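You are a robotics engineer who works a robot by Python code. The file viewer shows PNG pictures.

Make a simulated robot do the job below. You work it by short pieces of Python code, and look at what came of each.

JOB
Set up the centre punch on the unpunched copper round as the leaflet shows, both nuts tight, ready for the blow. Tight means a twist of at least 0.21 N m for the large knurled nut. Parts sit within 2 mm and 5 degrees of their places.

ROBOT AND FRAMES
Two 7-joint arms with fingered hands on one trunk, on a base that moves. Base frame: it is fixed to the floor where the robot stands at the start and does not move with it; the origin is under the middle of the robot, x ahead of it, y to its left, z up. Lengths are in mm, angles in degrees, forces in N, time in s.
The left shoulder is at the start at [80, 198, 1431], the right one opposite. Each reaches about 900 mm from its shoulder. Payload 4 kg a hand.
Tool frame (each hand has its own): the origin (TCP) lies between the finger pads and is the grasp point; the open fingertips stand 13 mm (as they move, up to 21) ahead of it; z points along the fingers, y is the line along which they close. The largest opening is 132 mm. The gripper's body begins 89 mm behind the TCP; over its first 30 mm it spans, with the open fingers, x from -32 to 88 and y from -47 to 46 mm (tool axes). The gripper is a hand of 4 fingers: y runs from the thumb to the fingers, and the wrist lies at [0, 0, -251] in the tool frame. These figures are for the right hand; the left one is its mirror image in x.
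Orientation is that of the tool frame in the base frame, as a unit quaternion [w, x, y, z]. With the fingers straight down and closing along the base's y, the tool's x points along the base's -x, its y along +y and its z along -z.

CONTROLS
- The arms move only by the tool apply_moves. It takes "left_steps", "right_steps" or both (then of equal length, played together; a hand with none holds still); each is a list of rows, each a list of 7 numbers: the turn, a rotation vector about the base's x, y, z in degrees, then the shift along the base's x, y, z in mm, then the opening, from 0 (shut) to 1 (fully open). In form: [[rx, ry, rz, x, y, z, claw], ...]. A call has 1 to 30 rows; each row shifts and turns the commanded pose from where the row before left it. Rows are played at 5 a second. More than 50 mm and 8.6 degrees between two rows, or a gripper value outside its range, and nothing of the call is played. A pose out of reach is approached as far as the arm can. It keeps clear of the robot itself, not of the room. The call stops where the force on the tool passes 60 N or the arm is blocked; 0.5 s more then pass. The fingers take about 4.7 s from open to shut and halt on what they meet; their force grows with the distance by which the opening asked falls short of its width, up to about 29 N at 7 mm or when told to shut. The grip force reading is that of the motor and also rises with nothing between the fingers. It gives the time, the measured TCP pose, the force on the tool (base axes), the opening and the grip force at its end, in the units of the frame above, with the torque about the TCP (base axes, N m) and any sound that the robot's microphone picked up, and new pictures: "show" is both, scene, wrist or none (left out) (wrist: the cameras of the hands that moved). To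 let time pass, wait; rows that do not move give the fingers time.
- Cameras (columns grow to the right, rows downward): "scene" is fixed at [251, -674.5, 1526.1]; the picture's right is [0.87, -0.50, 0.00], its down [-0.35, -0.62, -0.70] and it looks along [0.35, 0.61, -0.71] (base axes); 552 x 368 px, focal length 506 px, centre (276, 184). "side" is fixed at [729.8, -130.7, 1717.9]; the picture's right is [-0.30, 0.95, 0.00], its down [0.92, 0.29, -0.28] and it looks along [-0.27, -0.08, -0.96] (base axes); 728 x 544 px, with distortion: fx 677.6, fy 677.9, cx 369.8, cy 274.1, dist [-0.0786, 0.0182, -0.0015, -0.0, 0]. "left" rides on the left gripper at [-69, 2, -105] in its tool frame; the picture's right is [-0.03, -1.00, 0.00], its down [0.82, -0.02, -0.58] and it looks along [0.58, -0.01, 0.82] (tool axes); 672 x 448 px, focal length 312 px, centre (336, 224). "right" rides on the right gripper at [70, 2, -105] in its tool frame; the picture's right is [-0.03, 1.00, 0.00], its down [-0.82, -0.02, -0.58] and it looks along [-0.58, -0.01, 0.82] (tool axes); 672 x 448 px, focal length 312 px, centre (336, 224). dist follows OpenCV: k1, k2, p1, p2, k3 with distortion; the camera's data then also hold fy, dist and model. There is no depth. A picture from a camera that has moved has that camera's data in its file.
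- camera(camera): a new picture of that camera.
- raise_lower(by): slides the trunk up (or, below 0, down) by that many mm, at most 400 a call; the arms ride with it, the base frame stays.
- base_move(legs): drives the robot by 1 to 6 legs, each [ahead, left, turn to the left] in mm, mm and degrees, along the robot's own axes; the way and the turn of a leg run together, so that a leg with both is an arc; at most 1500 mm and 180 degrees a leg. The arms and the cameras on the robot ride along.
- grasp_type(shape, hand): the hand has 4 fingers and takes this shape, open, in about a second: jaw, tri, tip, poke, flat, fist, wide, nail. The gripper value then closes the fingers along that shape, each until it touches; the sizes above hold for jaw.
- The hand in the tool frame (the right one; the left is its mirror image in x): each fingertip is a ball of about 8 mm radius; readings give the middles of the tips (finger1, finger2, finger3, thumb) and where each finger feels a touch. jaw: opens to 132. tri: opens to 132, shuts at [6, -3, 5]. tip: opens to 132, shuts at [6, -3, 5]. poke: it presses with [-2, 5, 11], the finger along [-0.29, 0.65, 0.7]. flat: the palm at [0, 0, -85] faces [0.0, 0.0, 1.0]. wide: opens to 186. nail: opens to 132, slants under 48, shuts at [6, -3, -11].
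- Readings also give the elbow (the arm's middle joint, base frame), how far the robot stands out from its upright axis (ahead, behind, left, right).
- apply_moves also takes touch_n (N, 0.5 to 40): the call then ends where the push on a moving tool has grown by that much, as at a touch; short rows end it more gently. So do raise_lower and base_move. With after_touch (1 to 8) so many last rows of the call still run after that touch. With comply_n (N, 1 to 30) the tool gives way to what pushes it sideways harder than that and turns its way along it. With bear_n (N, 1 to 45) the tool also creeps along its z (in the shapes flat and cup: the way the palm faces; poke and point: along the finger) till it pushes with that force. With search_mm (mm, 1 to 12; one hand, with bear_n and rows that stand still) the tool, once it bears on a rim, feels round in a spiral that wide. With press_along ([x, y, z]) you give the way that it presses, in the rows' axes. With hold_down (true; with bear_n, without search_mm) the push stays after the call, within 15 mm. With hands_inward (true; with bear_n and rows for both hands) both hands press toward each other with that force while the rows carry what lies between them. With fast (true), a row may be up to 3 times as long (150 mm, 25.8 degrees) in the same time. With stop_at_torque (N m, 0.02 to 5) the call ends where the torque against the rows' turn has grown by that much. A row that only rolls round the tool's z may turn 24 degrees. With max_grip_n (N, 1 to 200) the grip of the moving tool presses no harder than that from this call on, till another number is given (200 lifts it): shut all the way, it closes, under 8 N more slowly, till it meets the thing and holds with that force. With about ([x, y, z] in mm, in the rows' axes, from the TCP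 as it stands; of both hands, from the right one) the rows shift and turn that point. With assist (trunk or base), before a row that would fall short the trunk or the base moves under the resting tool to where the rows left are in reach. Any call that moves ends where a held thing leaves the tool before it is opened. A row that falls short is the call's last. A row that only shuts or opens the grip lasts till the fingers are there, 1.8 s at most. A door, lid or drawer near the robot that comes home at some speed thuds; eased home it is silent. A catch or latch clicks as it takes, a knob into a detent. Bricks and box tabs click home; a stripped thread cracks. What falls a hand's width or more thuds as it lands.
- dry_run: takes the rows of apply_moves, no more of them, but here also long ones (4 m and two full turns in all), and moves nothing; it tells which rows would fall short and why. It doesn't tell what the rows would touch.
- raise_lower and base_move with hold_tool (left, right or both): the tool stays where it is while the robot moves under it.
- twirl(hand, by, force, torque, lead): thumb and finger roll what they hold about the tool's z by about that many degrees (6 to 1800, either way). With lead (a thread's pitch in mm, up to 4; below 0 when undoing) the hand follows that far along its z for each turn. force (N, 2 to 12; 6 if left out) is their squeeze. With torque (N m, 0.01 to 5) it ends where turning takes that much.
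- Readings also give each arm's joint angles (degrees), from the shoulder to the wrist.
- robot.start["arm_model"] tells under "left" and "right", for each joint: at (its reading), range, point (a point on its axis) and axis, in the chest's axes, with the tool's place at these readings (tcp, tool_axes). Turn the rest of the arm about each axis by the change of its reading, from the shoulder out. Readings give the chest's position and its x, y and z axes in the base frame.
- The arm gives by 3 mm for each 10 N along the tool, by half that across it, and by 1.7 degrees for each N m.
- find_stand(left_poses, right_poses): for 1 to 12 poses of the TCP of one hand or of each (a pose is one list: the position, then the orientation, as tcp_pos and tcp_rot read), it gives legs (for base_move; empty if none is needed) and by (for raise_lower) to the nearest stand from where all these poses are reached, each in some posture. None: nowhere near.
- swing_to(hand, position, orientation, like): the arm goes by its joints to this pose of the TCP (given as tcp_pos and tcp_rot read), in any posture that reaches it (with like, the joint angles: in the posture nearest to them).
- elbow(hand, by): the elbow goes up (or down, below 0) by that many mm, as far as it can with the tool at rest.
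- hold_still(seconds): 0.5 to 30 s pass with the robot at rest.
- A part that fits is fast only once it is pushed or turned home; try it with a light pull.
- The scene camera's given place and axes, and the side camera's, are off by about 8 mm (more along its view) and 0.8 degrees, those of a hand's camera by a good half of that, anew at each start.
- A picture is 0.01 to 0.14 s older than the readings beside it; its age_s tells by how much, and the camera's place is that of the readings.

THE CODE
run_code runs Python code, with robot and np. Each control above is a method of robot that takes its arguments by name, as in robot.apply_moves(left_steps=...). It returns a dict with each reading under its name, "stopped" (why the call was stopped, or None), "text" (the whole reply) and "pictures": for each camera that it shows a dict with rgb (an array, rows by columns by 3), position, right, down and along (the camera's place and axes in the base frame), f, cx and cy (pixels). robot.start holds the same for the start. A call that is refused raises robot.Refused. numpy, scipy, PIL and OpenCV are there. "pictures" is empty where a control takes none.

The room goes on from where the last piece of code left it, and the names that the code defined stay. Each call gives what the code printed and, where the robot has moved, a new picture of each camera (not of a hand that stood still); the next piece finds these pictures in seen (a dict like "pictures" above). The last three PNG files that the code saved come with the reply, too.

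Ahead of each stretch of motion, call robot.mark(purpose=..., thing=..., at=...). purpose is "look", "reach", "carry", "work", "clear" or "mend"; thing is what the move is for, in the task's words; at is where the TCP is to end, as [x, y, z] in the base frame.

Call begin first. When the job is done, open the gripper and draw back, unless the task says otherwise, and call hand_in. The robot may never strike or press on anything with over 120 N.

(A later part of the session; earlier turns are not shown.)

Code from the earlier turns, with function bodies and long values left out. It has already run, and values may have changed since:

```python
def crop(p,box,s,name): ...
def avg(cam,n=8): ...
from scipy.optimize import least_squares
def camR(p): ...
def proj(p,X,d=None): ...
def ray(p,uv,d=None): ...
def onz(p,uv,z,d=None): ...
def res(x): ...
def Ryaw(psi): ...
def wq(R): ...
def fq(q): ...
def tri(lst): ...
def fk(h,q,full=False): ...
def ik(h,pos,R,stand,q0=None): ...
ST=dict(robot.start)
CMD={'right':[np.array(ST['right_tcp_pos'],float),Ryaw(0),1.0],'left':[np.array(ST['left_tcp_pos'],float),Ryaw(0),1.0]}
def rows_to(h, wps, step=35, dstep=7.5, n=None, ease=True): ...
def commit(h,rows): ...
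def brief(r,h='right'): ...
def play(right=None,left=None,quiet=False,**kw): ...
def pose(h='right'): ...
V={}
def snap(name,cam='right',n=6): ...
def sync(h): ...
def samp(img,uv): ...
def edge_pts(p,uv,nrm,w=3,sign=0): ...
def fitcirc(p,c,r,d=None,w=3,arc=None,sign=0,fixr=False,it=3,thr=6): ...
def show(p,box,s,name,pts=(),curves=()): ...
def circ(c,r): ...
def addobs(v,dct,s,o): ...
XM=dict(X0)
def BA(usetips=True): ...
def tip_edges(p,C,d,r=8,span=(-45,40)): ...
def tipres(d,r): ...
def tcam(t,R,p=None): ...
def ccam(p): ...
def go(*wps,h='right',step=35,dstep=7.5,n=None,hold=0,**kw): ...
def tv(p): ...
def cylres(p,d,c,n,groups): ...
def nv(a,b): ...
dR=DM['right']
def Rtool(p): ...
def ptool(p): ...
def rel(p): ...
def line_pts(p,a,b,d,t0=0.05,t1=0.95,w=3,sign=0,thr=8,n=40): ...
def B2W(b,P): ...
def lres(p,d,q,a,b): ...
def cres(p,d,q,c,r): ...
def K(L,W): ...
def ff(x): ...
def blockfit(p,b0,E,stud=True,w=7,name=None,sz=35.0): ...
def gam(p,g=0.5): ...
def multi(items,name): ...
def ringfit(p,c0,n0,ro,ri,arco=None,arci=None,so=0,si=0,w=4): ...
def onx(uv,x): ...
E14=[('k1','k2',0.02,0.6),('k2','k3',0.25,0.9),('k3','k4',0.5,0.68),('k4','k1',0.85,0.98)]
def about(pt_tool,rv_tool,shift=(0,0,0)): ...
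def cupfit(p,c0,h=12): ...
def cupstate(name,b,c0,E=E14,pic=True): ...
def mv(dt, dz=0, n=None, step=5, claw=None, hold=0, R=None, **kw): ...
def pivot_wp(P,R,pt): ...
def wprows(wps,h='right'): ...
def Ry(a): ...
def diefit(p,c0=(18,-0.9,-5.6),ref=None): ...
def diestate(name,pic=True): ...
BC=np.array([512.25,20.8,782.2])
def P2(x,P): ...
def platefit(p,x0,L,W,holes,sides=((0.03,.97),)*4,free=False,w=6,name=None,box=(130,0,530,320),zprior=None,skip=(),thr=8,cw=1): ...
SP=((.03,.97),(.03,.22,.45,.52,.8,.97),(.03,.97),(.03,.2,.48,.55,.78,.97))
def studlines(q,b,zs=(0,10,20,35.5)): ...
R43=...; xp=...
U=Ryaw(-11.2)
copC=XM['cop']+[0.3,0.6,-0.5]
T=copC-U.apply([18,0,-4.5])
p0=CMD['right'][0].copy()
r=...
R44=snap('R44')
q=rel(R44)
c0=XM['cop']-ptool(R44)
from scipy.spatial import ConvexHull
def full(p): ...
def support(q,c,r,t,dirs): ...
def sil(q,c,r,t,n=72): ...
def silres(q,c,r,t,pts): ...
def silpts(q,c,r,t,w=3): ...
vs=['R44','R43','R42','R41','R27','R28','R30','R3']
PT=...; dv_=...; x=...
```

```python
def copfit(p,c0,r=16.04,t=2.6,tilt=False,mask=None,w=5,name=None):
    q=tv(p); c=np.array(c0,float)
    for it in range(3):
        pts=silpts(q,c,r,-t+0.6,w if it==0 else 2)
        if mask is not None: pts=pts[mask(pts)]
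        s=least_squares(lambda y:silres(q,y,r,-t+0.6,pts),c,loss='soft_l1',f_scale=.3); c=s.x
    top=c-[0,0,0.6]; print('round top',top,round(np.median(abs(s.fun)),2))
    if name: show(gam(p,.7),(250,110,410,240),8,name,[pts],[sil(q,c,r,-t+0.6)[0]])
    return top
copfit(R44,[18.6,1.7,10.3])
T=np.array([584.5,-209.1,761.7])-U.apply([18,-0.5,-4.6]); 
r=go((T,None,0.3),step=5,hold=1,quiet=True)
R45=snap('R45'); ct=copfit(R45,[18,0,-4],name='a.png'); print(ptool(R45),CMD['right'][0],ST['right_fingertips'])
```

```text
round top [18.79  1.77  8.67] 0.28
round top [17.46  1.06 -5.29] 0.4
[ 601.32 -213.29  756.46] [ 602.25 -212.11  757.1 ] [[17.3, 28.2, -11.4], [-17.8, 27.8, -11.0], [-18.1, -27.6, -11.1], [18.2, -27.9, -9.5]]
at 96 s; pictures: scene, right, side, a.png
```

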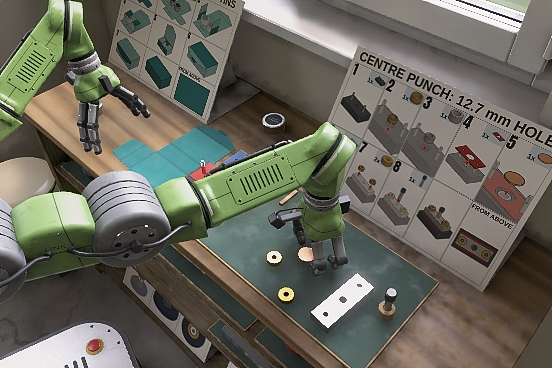

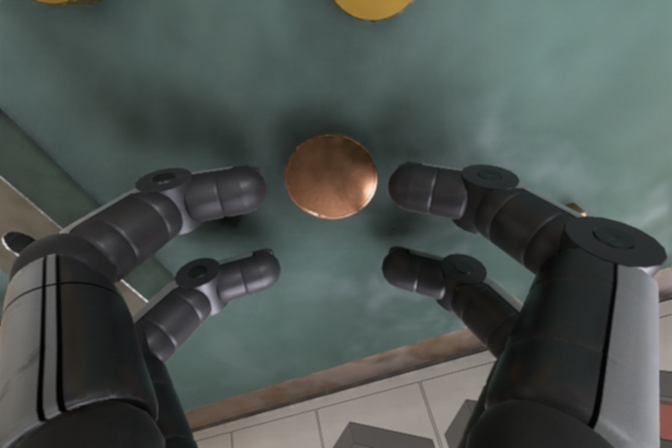

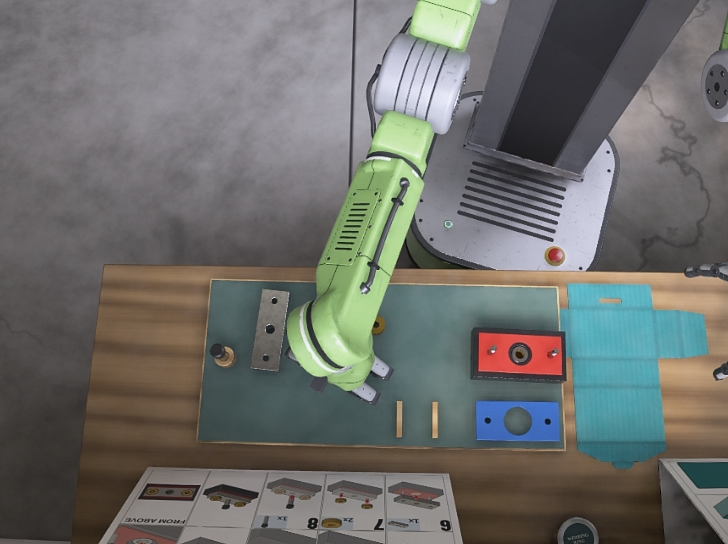

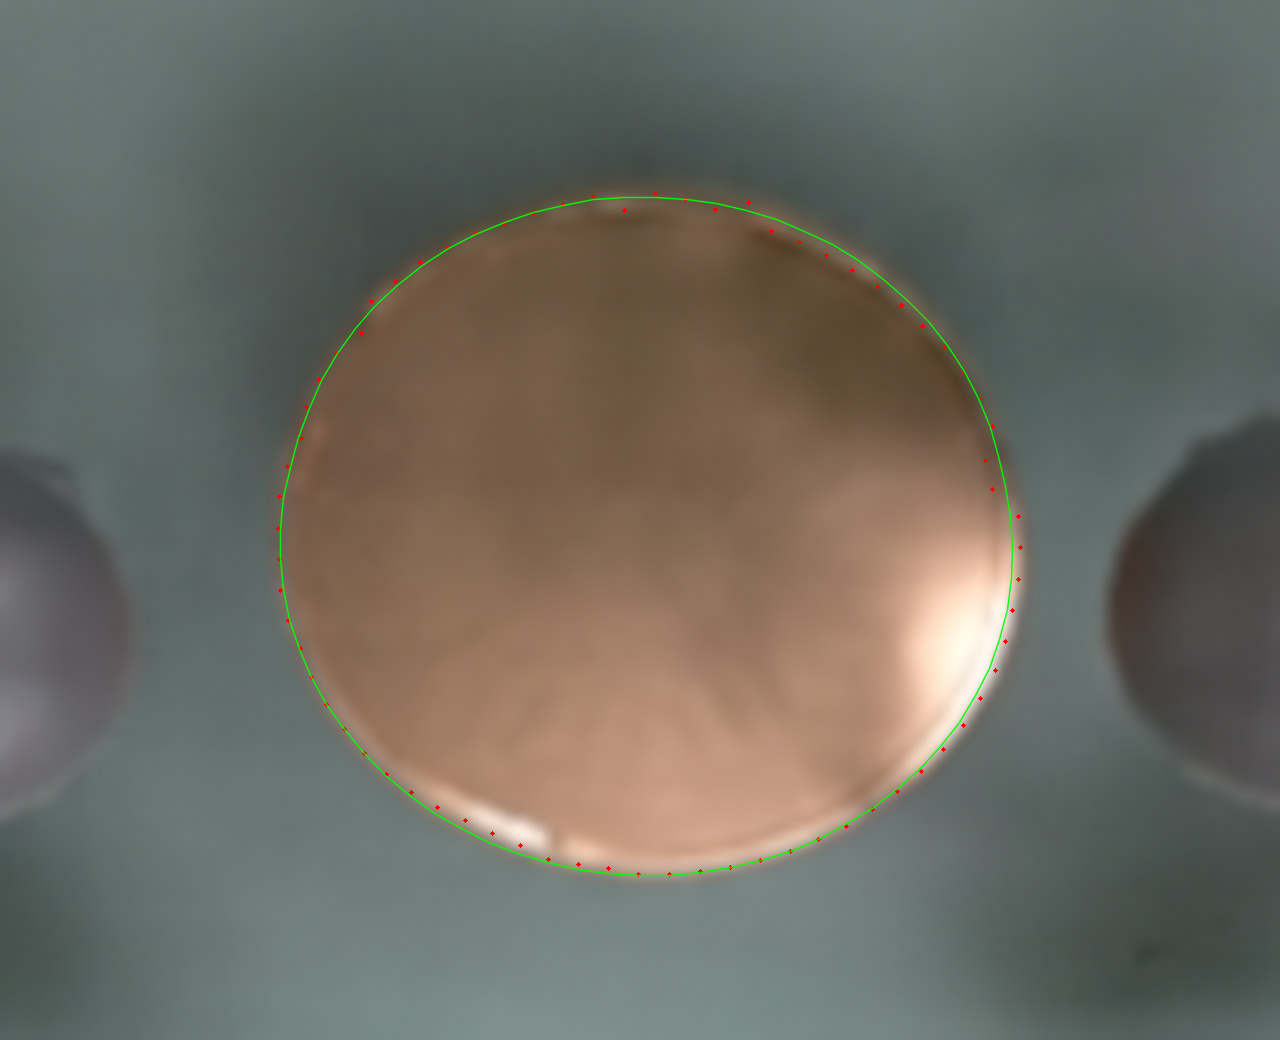

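```python
d,r=mv([-0.2,1.0],0.3,n=1,claw=0.265,quiet=True)
R46=snap('R46'); ct=copfit(R46,[18,0,-4],name='a.png',mask=lambda P:abs(P[:,1]-184)>12); print(ptool(R46),CMD['right'][0],ST['right_fingertips'])
```

```text
round top [18.05 -0.52 -5.11] 0.41
[ 601.61 -211.85  756.79] [ 602.64 -211.16  757.4 ] [[17.5, 25.8, -12.7], [-17.6, 25.1, -11.8], [-17.8, -24.9, -12.4], [17.5, -24.0, -10.4]]
at 97 s; pictures: scene, side, a.png
```

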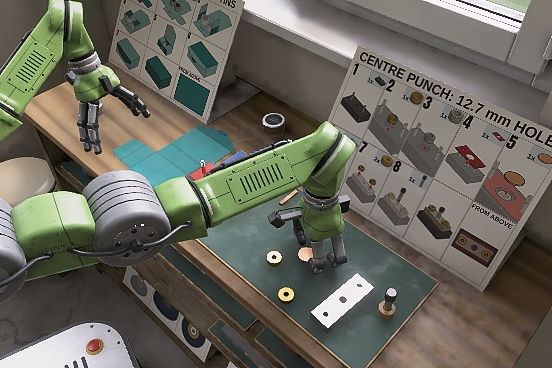

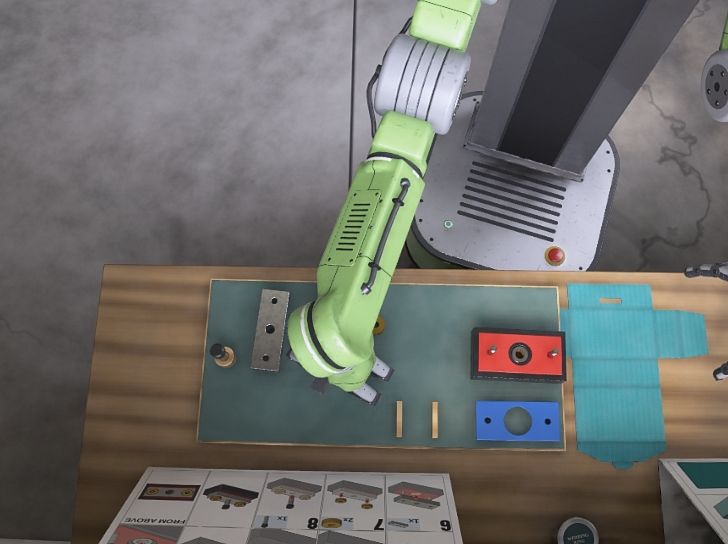

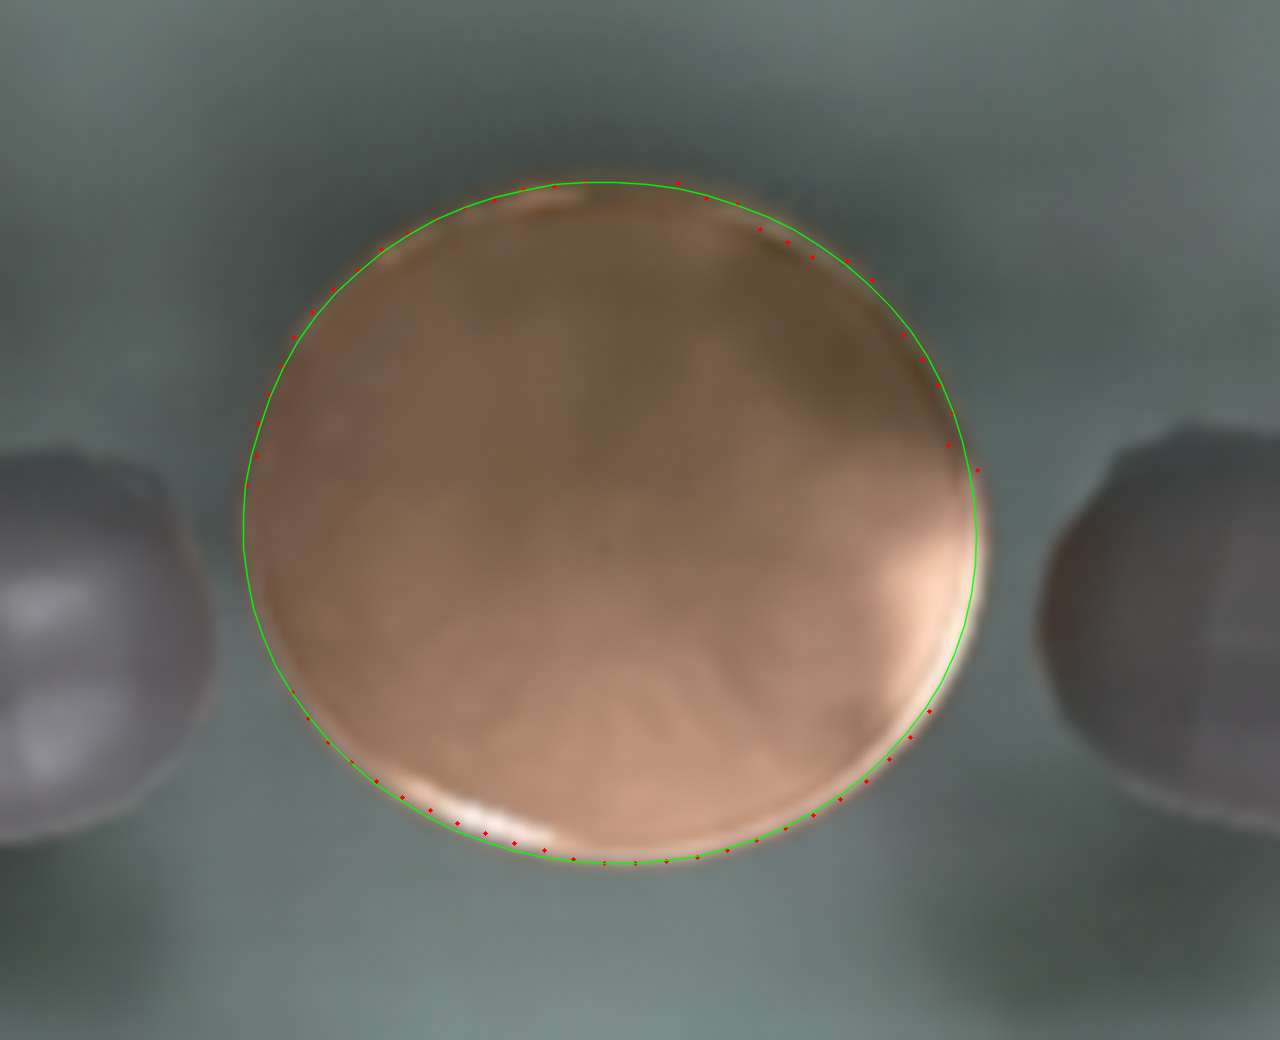

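```python
r=play(right=[[0,0,0,0,0,0,0.14]]*5,max_grip_n=3.5)
mk=lambda P:(P[:,1]<160)|(P[:,1]>207)
R47=snap('R47'); ct=copfit(R47,[18,-.5,-4.5],name='a.png',mask=mk)
L=snap('Lx','left'); crop(gam(L,.7),(280,370,340,410),18,'b.png')
```

```text
clock: 98.7
right_tcp_pos: [602.1, -212.4, 758.7]
right_tcp_rot: [-0.002, 0.096, 0.995, -0.001]
right_ft_force: [-0.4, 0.3, 2.5]
right_mean force: [0.16, -0.09, 0.66]
right_torque: [0.0, 0.02, 0.01]
right_gripper_width: 16.0
right_grasp_force: 0.2
right_shape: nail
right_fingertips: [[17.5, 14.9, -11.7], [-19.0, 16.3, -11.5], [-18.2, -16.2, -10.3], [18.4, -16.3, -11.5]]
right_touch: [[18.1, 14.8, -4.2], -, -, [18.3, -16.1, -3.5]]
right_joint angles: [1.6, 16.1, 49.2, 27.6, 37.4, -113.7, -43.1]
right joints allow a turn about the tool's z of: [220.0, -130.0]
chest position: [3.6, 1.0, 1230.3]
stops so far: 1
round top [17.43 -0.78 -3.89] 0.7
at 99 s; pictures: scene, right, side, a.png, b.png
```

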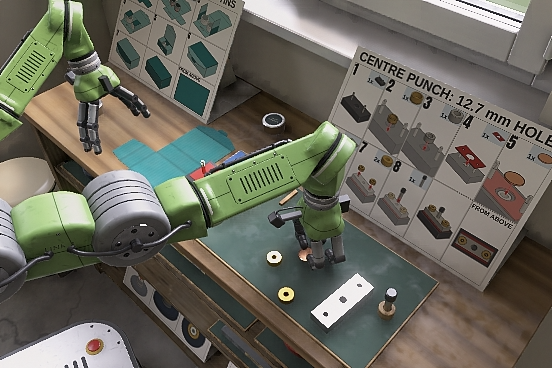

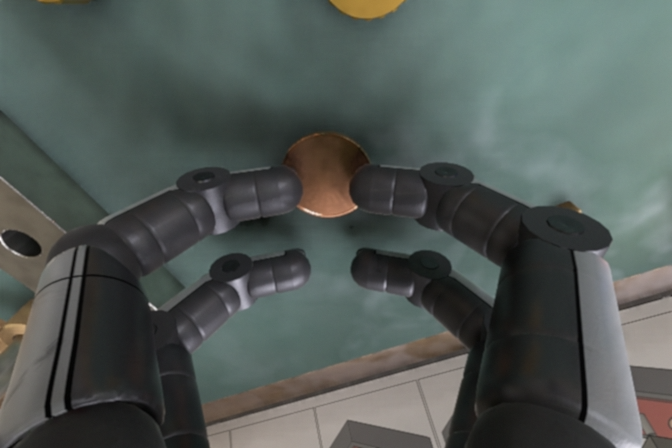

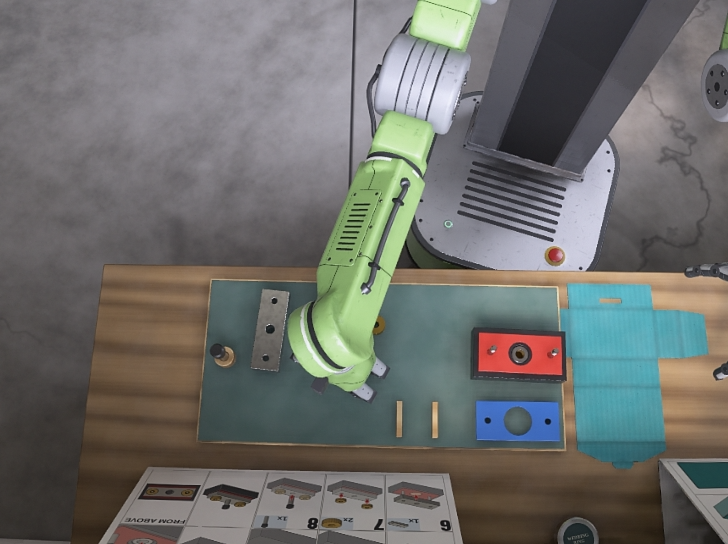

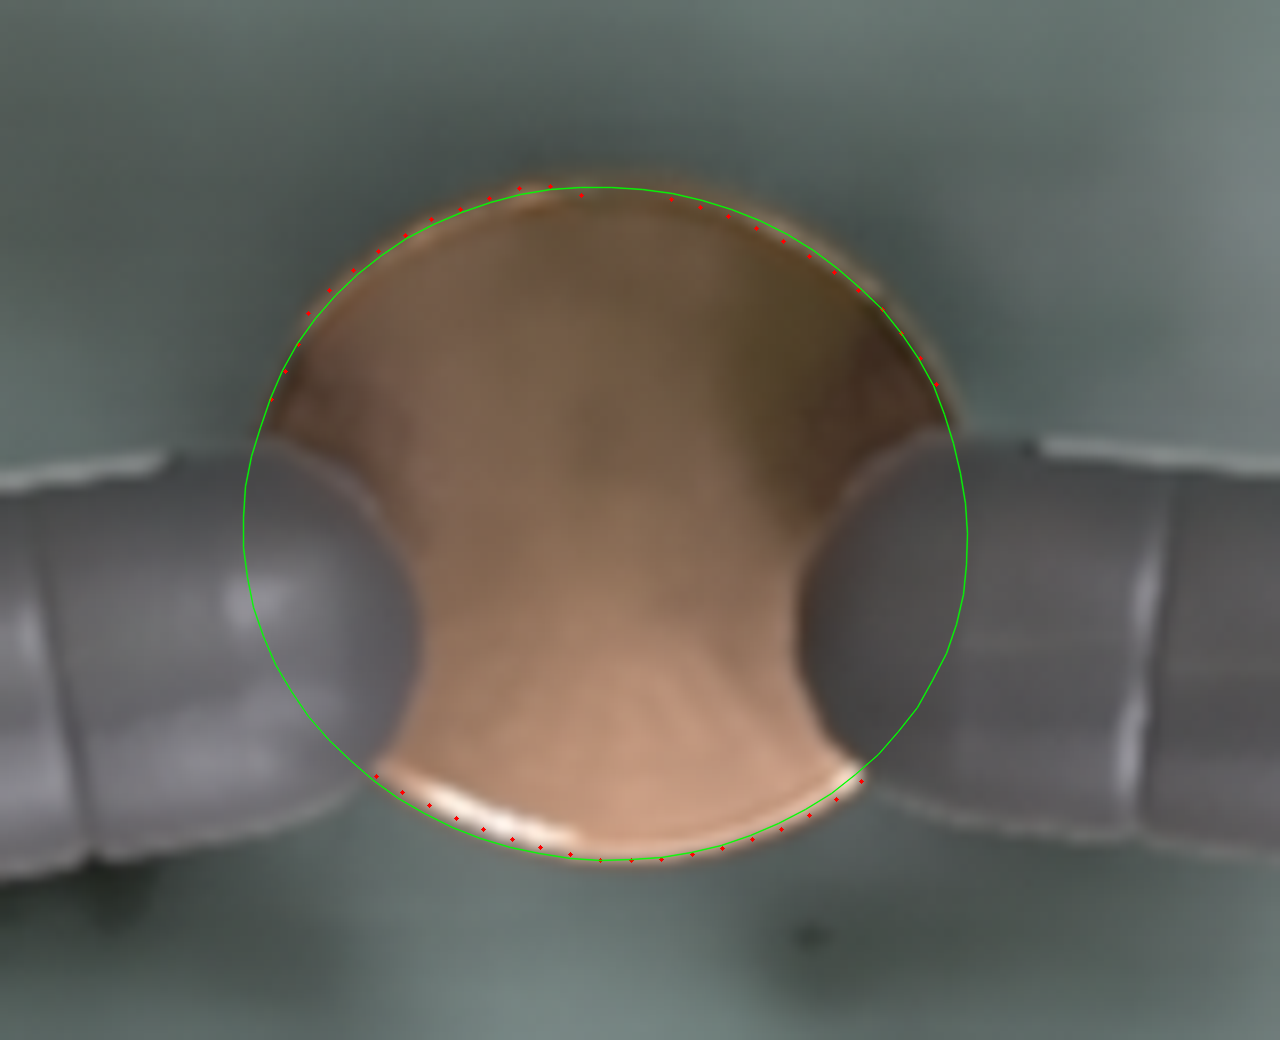

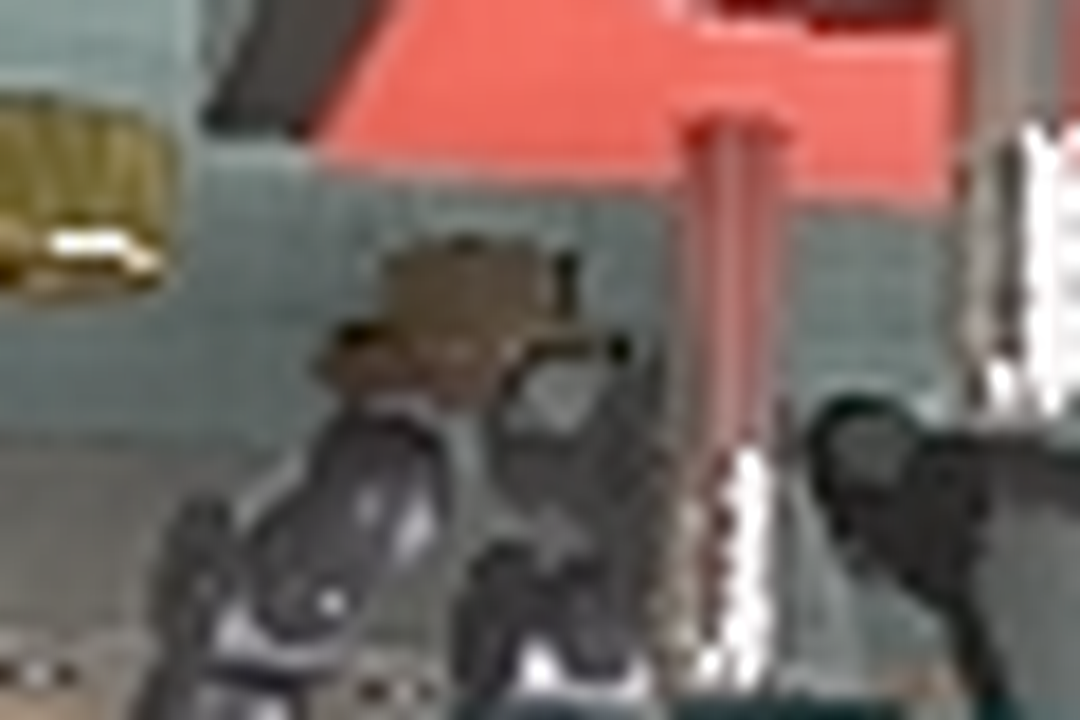

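```python
robot.mark(purpose='mend',thing='unpunched copper round',at=(CMD['right'][0]-[0,0,1.2]).tolist())
r=play(right=[[0,0,0,0,0,0.5,0.2],[0,0,0,0,0,0,0.27]],quiet=True)
r=play(right=[[0,0,0,0,0,-0.9,0.27],[0,0,0,0,0,-0.8,0.27]],quiet=True)
def redness(p):
    q=dict(p); f=p['f64']; g=300*(f[...,0]-f[...,1])/(f.sum(2)+30); q['f64']=np.dstack([g,g,g]); return q
R48=snap('R48')
for v in('R44','R45','R46','R47','R48'):
    copfit(redness(V[v]),[18.7,1.7,9.8] if v=='R44' else [17.7,0,-4.5],mask=None if v in('R44','R45') else mk,name='a.png',t=3); print(v,ptool(V[v]))
print(CMD['right'][0],ST['right_fingertips'])
```

```text
round top [19.12  1.81  7.73] 0.45
R44 [ 602.62 -214.31  771.34]
round top [18.35  1.31 -7.04] 0.25
R45 [ 601.32 -213.29  756.46]
round top [18.39 -0.62 -6.14] 0.42
R46 [ 601.61 -211.85  756.79]
round top [18.33 -0.76 -5.94] 0.69
R47 [ 602.45 -212.43  758.18]
round top [18.86 -0.11 -7.26] 0.23
R48 [ 601.37 -213.07  756.19]
[ 602.64 -211.16  756.2 ] [[17.7, 26.8, -11.4], [-17.2, 26.5, -11.5], [-17.9, -26.0, -10.9], [18.1, -26.2, -10.4]]
at 101 s; pictures: scene, right, side, a.png
```

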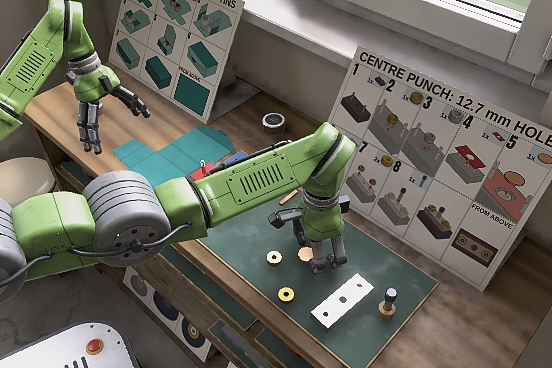

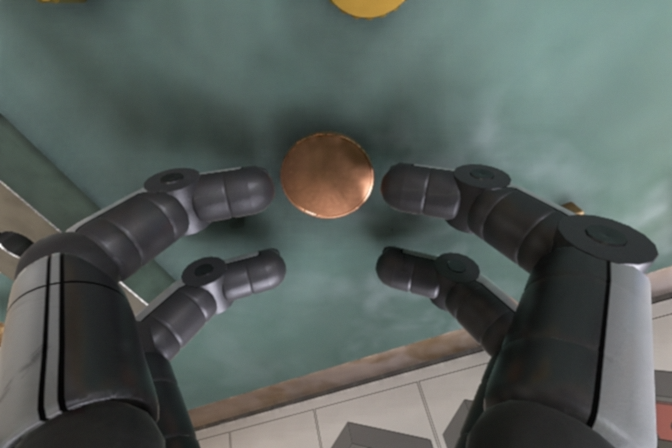

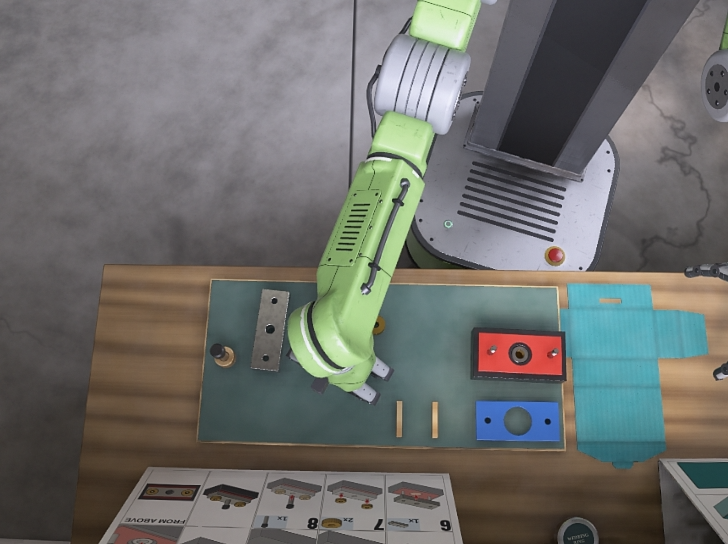

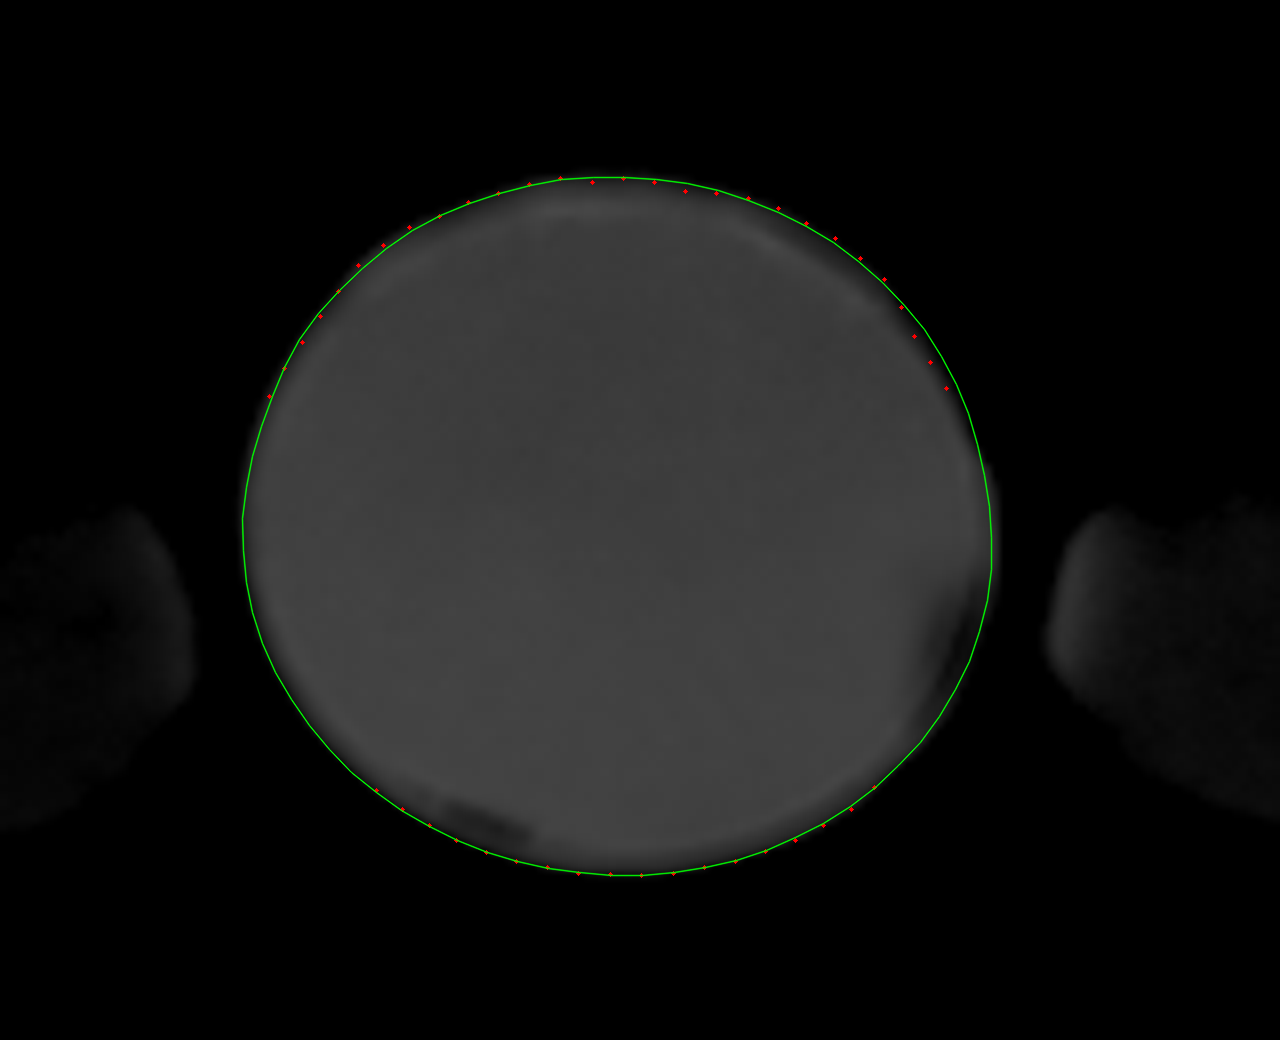

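```python
r=play(right=[[0,0,0,0,0,0,0.14]]*5,max_grip_n=3.5)
R49=snap('R49'); ct=copfit(redness(R49),[18,-.5,-4.5],r=16.35,t=3,mask=mk)
L=snap('Lx','left'); multi([(gam(R49,.7),(255,115,400,235),6),(gam(L,.7),(280,370,340,410),12)],'a.png')
```

```text
clock: 102.6
right_tcp_pos: [601.3, -212.5, 756.5]
right_tcp_rot: [-0.002, 0.096, 0.995, -0.001]
right_ft_force: [0.2, 0.6, 0.9]
right_mean force: [0.21, 0.39, 0.89]
right_torque: [0.0, 0.01, -0.01]
right_gripper_width: 23.2
right_grasp_force: 3.7
right_shape: nail
right_fingertips: [[17.9, 20.9, -10.9], [-18.2, 16.7, -11.6], [-18.3, -15.9, -12.9], [18.7, -21.9, -11.6]]
right_touch: [[18.0, 16.0, -4.0], -, -, [20.1, -16.9, -2.9]]
right_joint angles: [1.7, 16.2, 49.0, 27.5, 37.4, -113.5, -43.2]
right joints allow a turn about the tool's z of: [220.0, -130.0]
chest position: [3.6, 1.0, 1230.3]
stops so far: 1
round top [17.42 -0.95 -4.71] 0.65
at 103 s; pictures: scene, right, side, a.png
```

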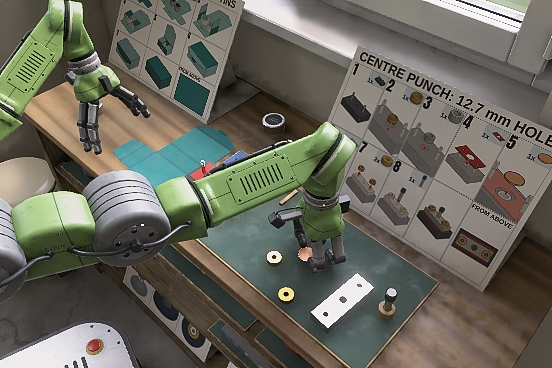

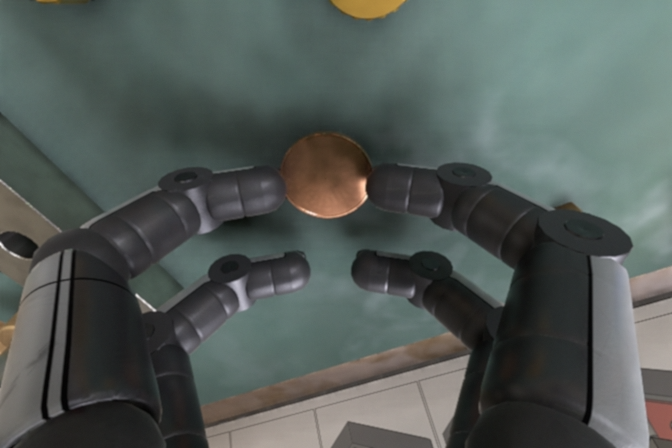

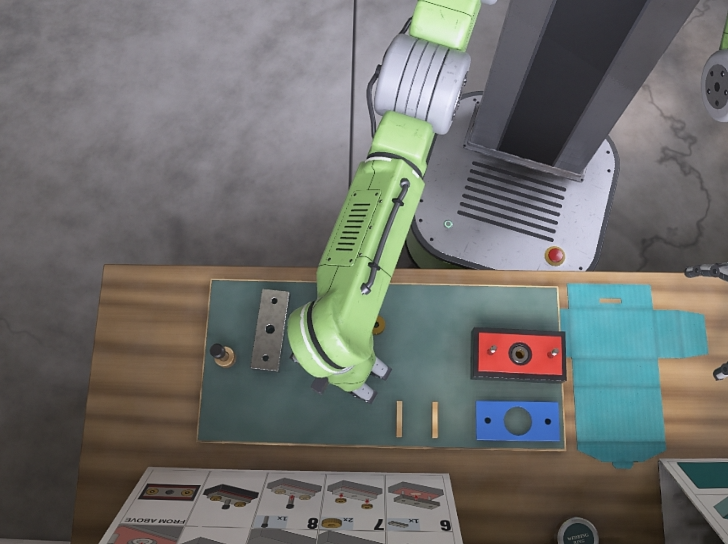

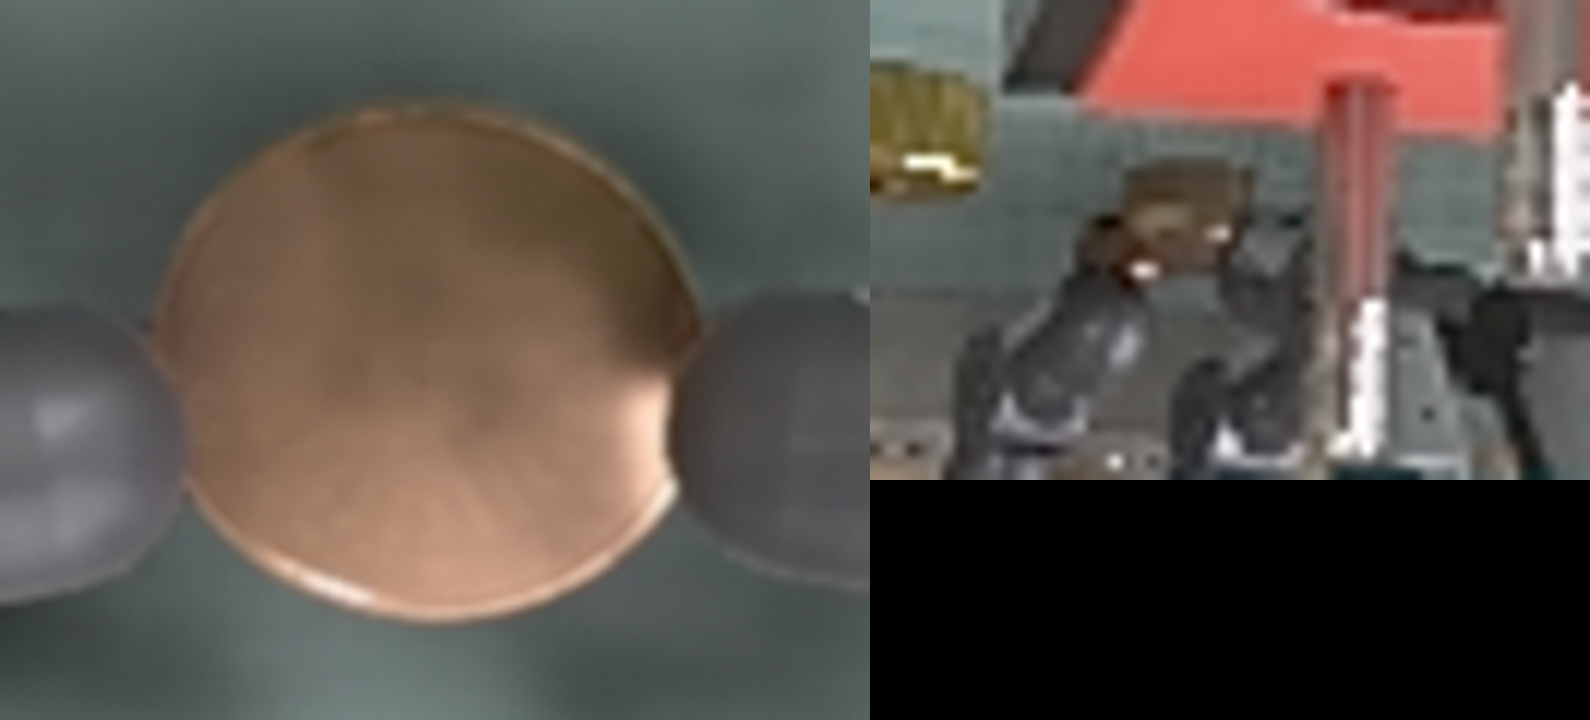

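```python
p0=CMD['right'][0].copy(); cb=np.array([17.7,-0.8,-2.3]); PC=BC+[0,0,2.5]; T=PC-U.apply(cb)
robot.mark(purpose='carry',thing='unpunched copper round',at=T.tolist())
r=play(right=[[0,0,0,0,0,dz,0.14] for dz in(2,3)])
R50=snap('R50'); ct=copfit(redness(R50),[17.5,-.8,-4.3],r=16.35,t=3,mask=mk)
if abs(ct[0]-17.5)<1 and ct[2]<-3 and r['right_grasp_force']>2:
    r=go((p0+[0,0,18],None,None),(p0+[-6,18,48],None,None),(p0+[-28,85,70],None,None),([T[0]+6,T[1]-20,827],None,None),([T[0],T[1],825],None,None),step=18,hold=1)
    R51=snap('R51'); ct=copfit(R51,[17.5,-.8,-4.3],r=16.1,t=3,mask=mk)
    b=blockfit(R51,np.r_[BC-CMD['right'][0],104.2],[('k1','k2',0.02,0.6),('k2','k3',0.3,0.97),('k3','k4',0.02,0.25),('k4','k1',0.62,0.97)],name='a.png')
    multi([(gam(R50,.7),(255,115,400,235),5),(gam(R51,.7),(255,85,400,235),5)],'b.png')
```

```text
clock: 103.4
right_tcp_pos: [600.5, -212.2, 760.0]
right_tcp_rot: [-0.001, 0.096, 0.995, -0.001]
right_ft_force: [-0.8, -0.6, -0.5]
right_torque: [0.0, 0.0, -0.01]
right_gripper_width: 23.1
right_grasp_force: 3.4
right_shape: nail
right_fingertips: [[17.5, 21.6, -9.6], [-18.2, 16.7, -11.6], [-18.3, -15.9, -12.9], [18.7, -21.9, -11.6]]
right_touch: [[18.6, 16.3, -2.5], -, -, [19.6, -16.9, -2.7]]
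right_joint angles: [1.6, 15.6, 50.1, 27.7, 37.8, -114.4, -42.7]
right joints allow a turn about the tool's z of: [220.0, -130.0]
chest position: [3.7, 0.9, 1230.2]
stops so far: 1
round top [18.01 -0.56 -5.31] 0.34
clock: 107.2
right_tcp_pos: [529.1, 19.1, 824.6]
right_tcp_rot: [-0.001, 0.096, 0.995, -0.002]
right_ft_force: [0.1, -0.3, -0.3]
right_torque: [0.02, 0.0, 0.0]
right_gripper_width: 22.7
right_grasp_force: 3.6
right_shape: nail
right_fingertips: [[17.4, 20.1, -10.1], [-18.2, 16.7, -11.6], [-18.3, -15.9, -12.9], [18.7, -21.9, -11.6]]
right_touch: [[18.6, 15.7, -2.9], -, -, [20.2, -17.3, -3.6]]
right_joint angles: [-25.6, 6.4, 69.7, 23.1, 42.7, -123.2, -10.4]
right joints allow a turn about the tool's z of: [190.0, -180.0]
chest position: [2.3, 1.0, 1235.0]
stops so far: 1
round top [18.88 -0.35 -6.29] 0.26
block [-18.77   2.85 -41.34 104.33] 0.16585773680535926 [30, 40, 40, 36] abs [511.47  20.6  782.96] cmd [511.    20.99 783.66]
at 107 s; pictures: scene, right, side, a.png, b.png
```

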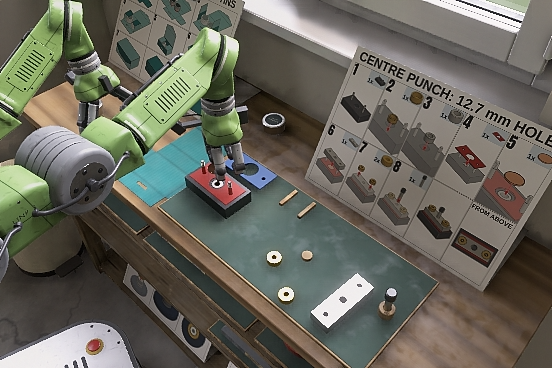

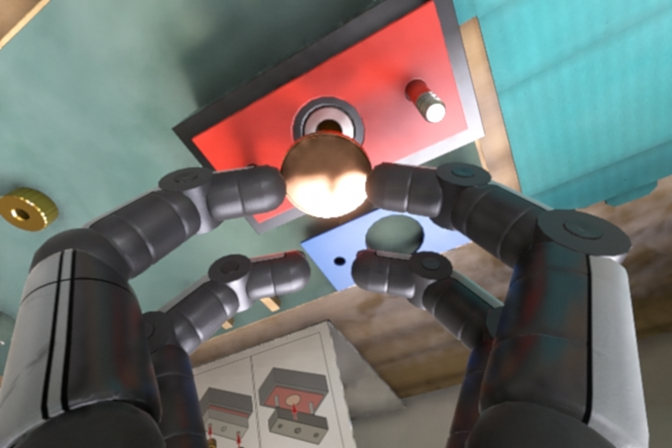

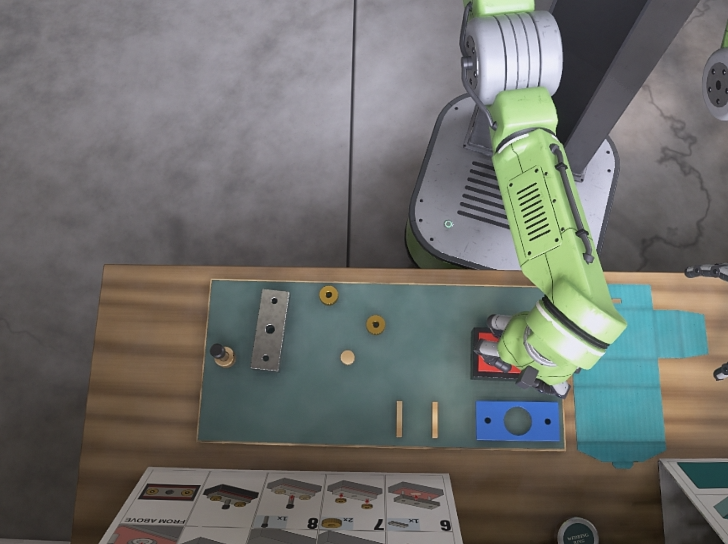

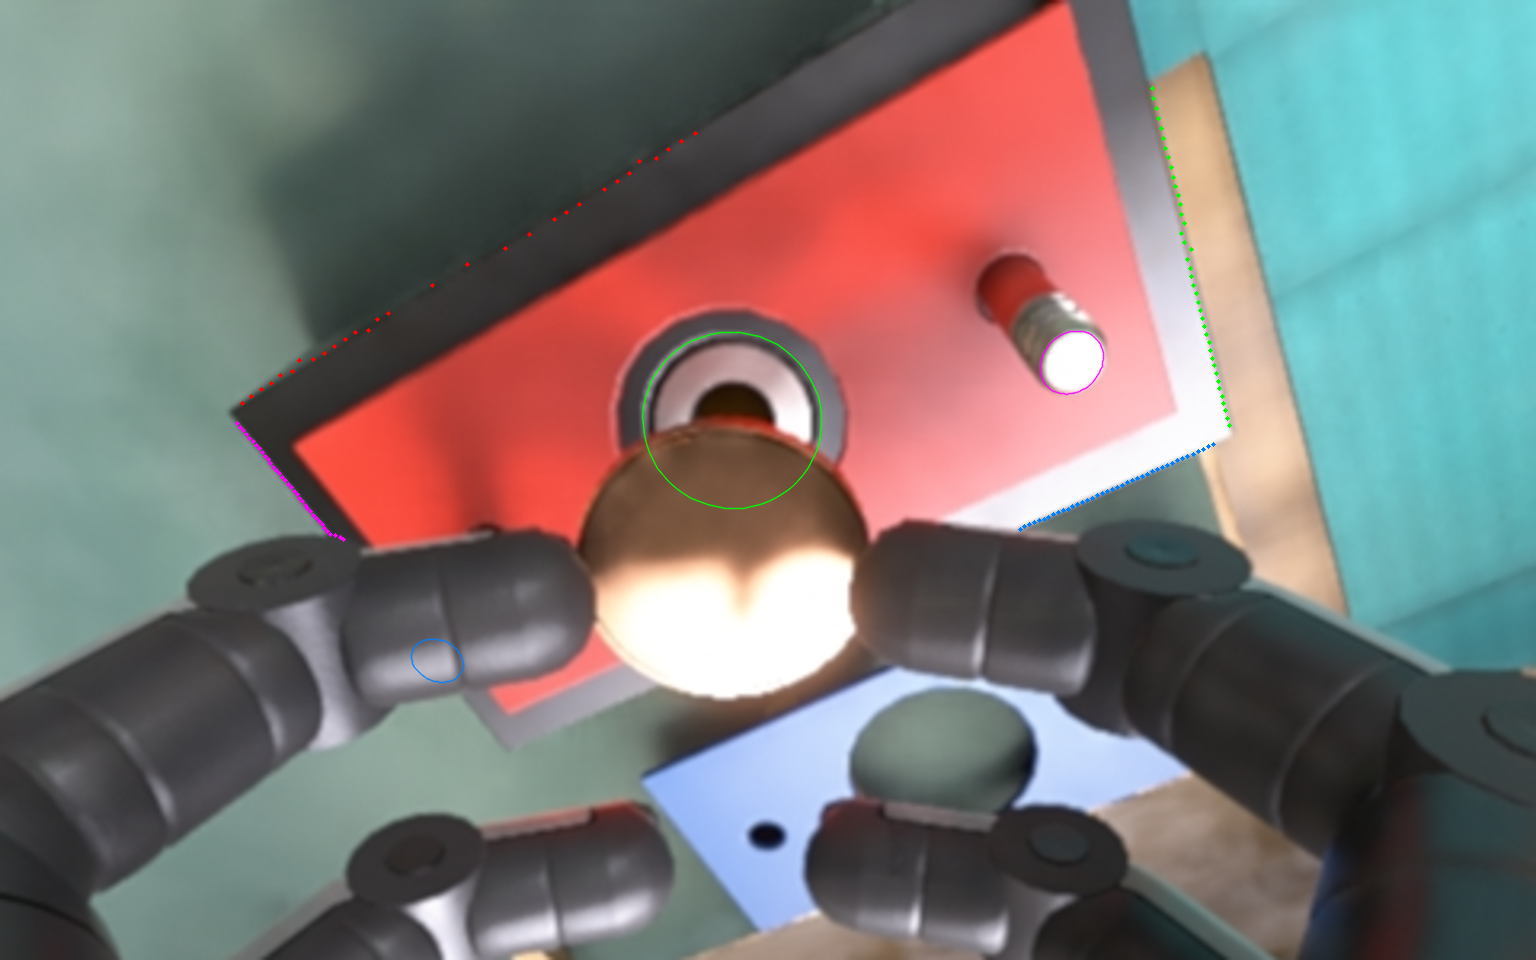

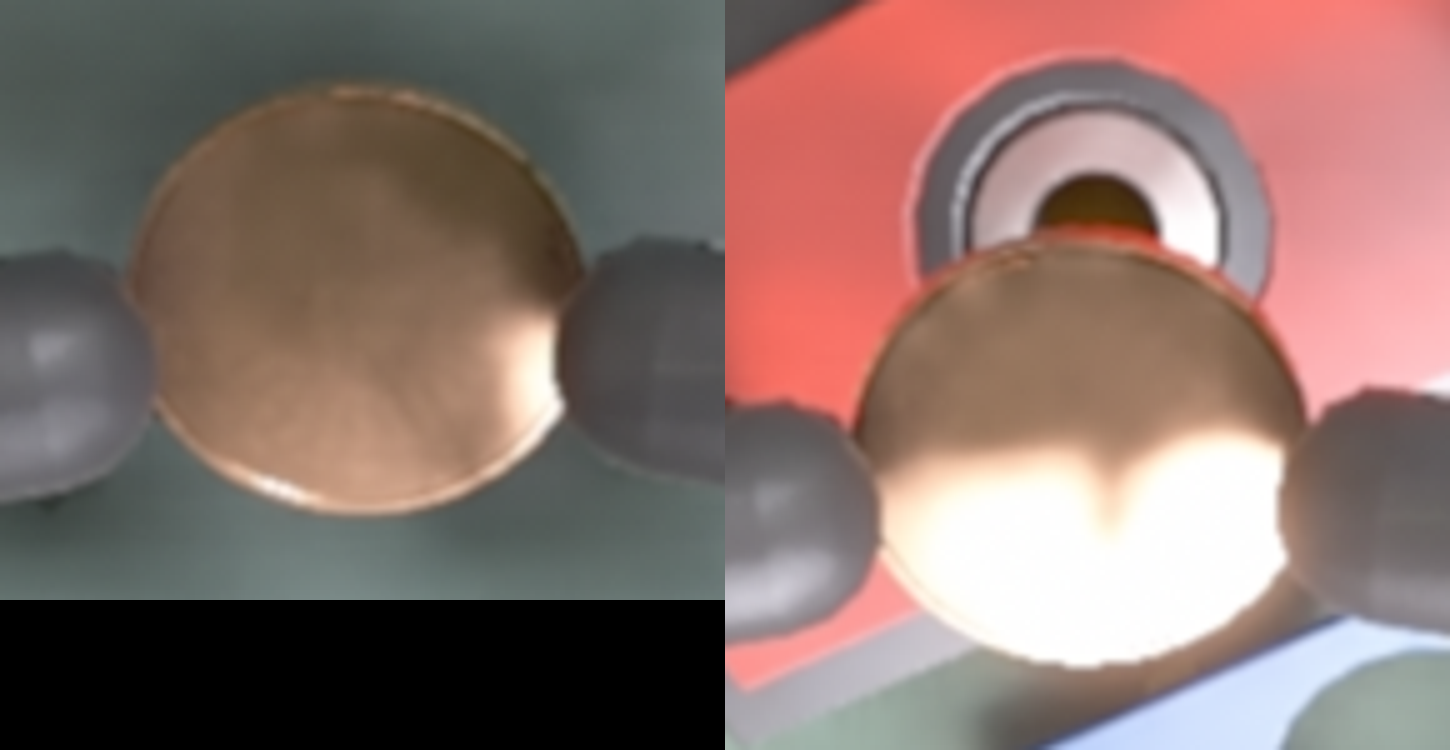

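```python
def pocket(p,b):
    q=rel(p); f=fitcirc(q,b[:3]+[0,0,2.2],16.4,dR,arc=[(75,265)]); print('pocket-bore',f['c']-b[:3],f['r'],f['rms']); return f['c']-b[:3]
po=pocket(R51,b)
cb=np.array([17.8,-0.45,-1.7]); PC=np.array([511.7,20.9,782.7])+[po[0],po[1],2.5]; low=U.apply([1,0,0]); Rt=Ry(-4.5)
r=go(pivot_wp(PC-1.0*low+[0,0,16],Ry(-3),cb),pivot_wp(PC-1.4*low+[0,0,2.2],Rt,cb),step=7,hold=1)
def copstate(name):
    p=snap(name); b=blockfit(p,np.r_[BC-CMD['right'][0],104.2],E14,w=8); ct=copfit(p,[17.8,-.45,-4.1],r=16.35,t=3,mask=mk,w=3)
    print('bottom-pocket',U.inv().apply(Rtool(p).apply(cb)-b[:3]-[po[0],po[1],2.5]))
    L=snap('Lx','left'); multi([(gam(p,.8),(260,110,395,235),6),(gam(L,.7),(295,340,365,400),11)],'b.png'); return p,b
p,b=copstate('R52')
```

```text
pocket-bore [0.26 0.09 2.2 ] 16.76873969481637 0.06791704320291991
clock: 109.0
right_tcp_pos: [530.4, 15.8, 787.1]
right_tcp_rot: [0.04, 0.096, 0.995, -0.006]
right_ft_force: [0.3, -0.3, -0.4]
right_torque: [0.04, 0.0, 0.0]
right_gripper_width: 22.3
right_grasp_force: 3.5
right_shape: nail
right_fingertips: [[17.8, 19.8, -10.8], [-18.2, 16.7, -11.6], [-18.3, -15.9, -12.9], [19.8, -22.0, -9.0]]
right_touch: [[18.0, 15.5, -4.3], -, -, [20.6, -16.9, -2.8]]
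right_joint angles: [-27.0, 1.5, 66.2, 29.2, 34.6, -114.0, -14.5]
right joints allow a turn about the tool's z of: [190.0, -160.0]
chest position: [2.3, 0.9, 1235.0]
stops so far: 1
block [-18.76   3.83  -3.51 104.21] 0.31334829607397585 [34, 40, 40, 40] abs [512.15  20.55 782.88] cmd [512.19  21.51 783.59]
round top [18.02 -1.33 -4.73] 0.74
bottom-pocket [-1.04 -0.74 -1.25]
at 109 s; pictures: scene, right, side, b.png
```

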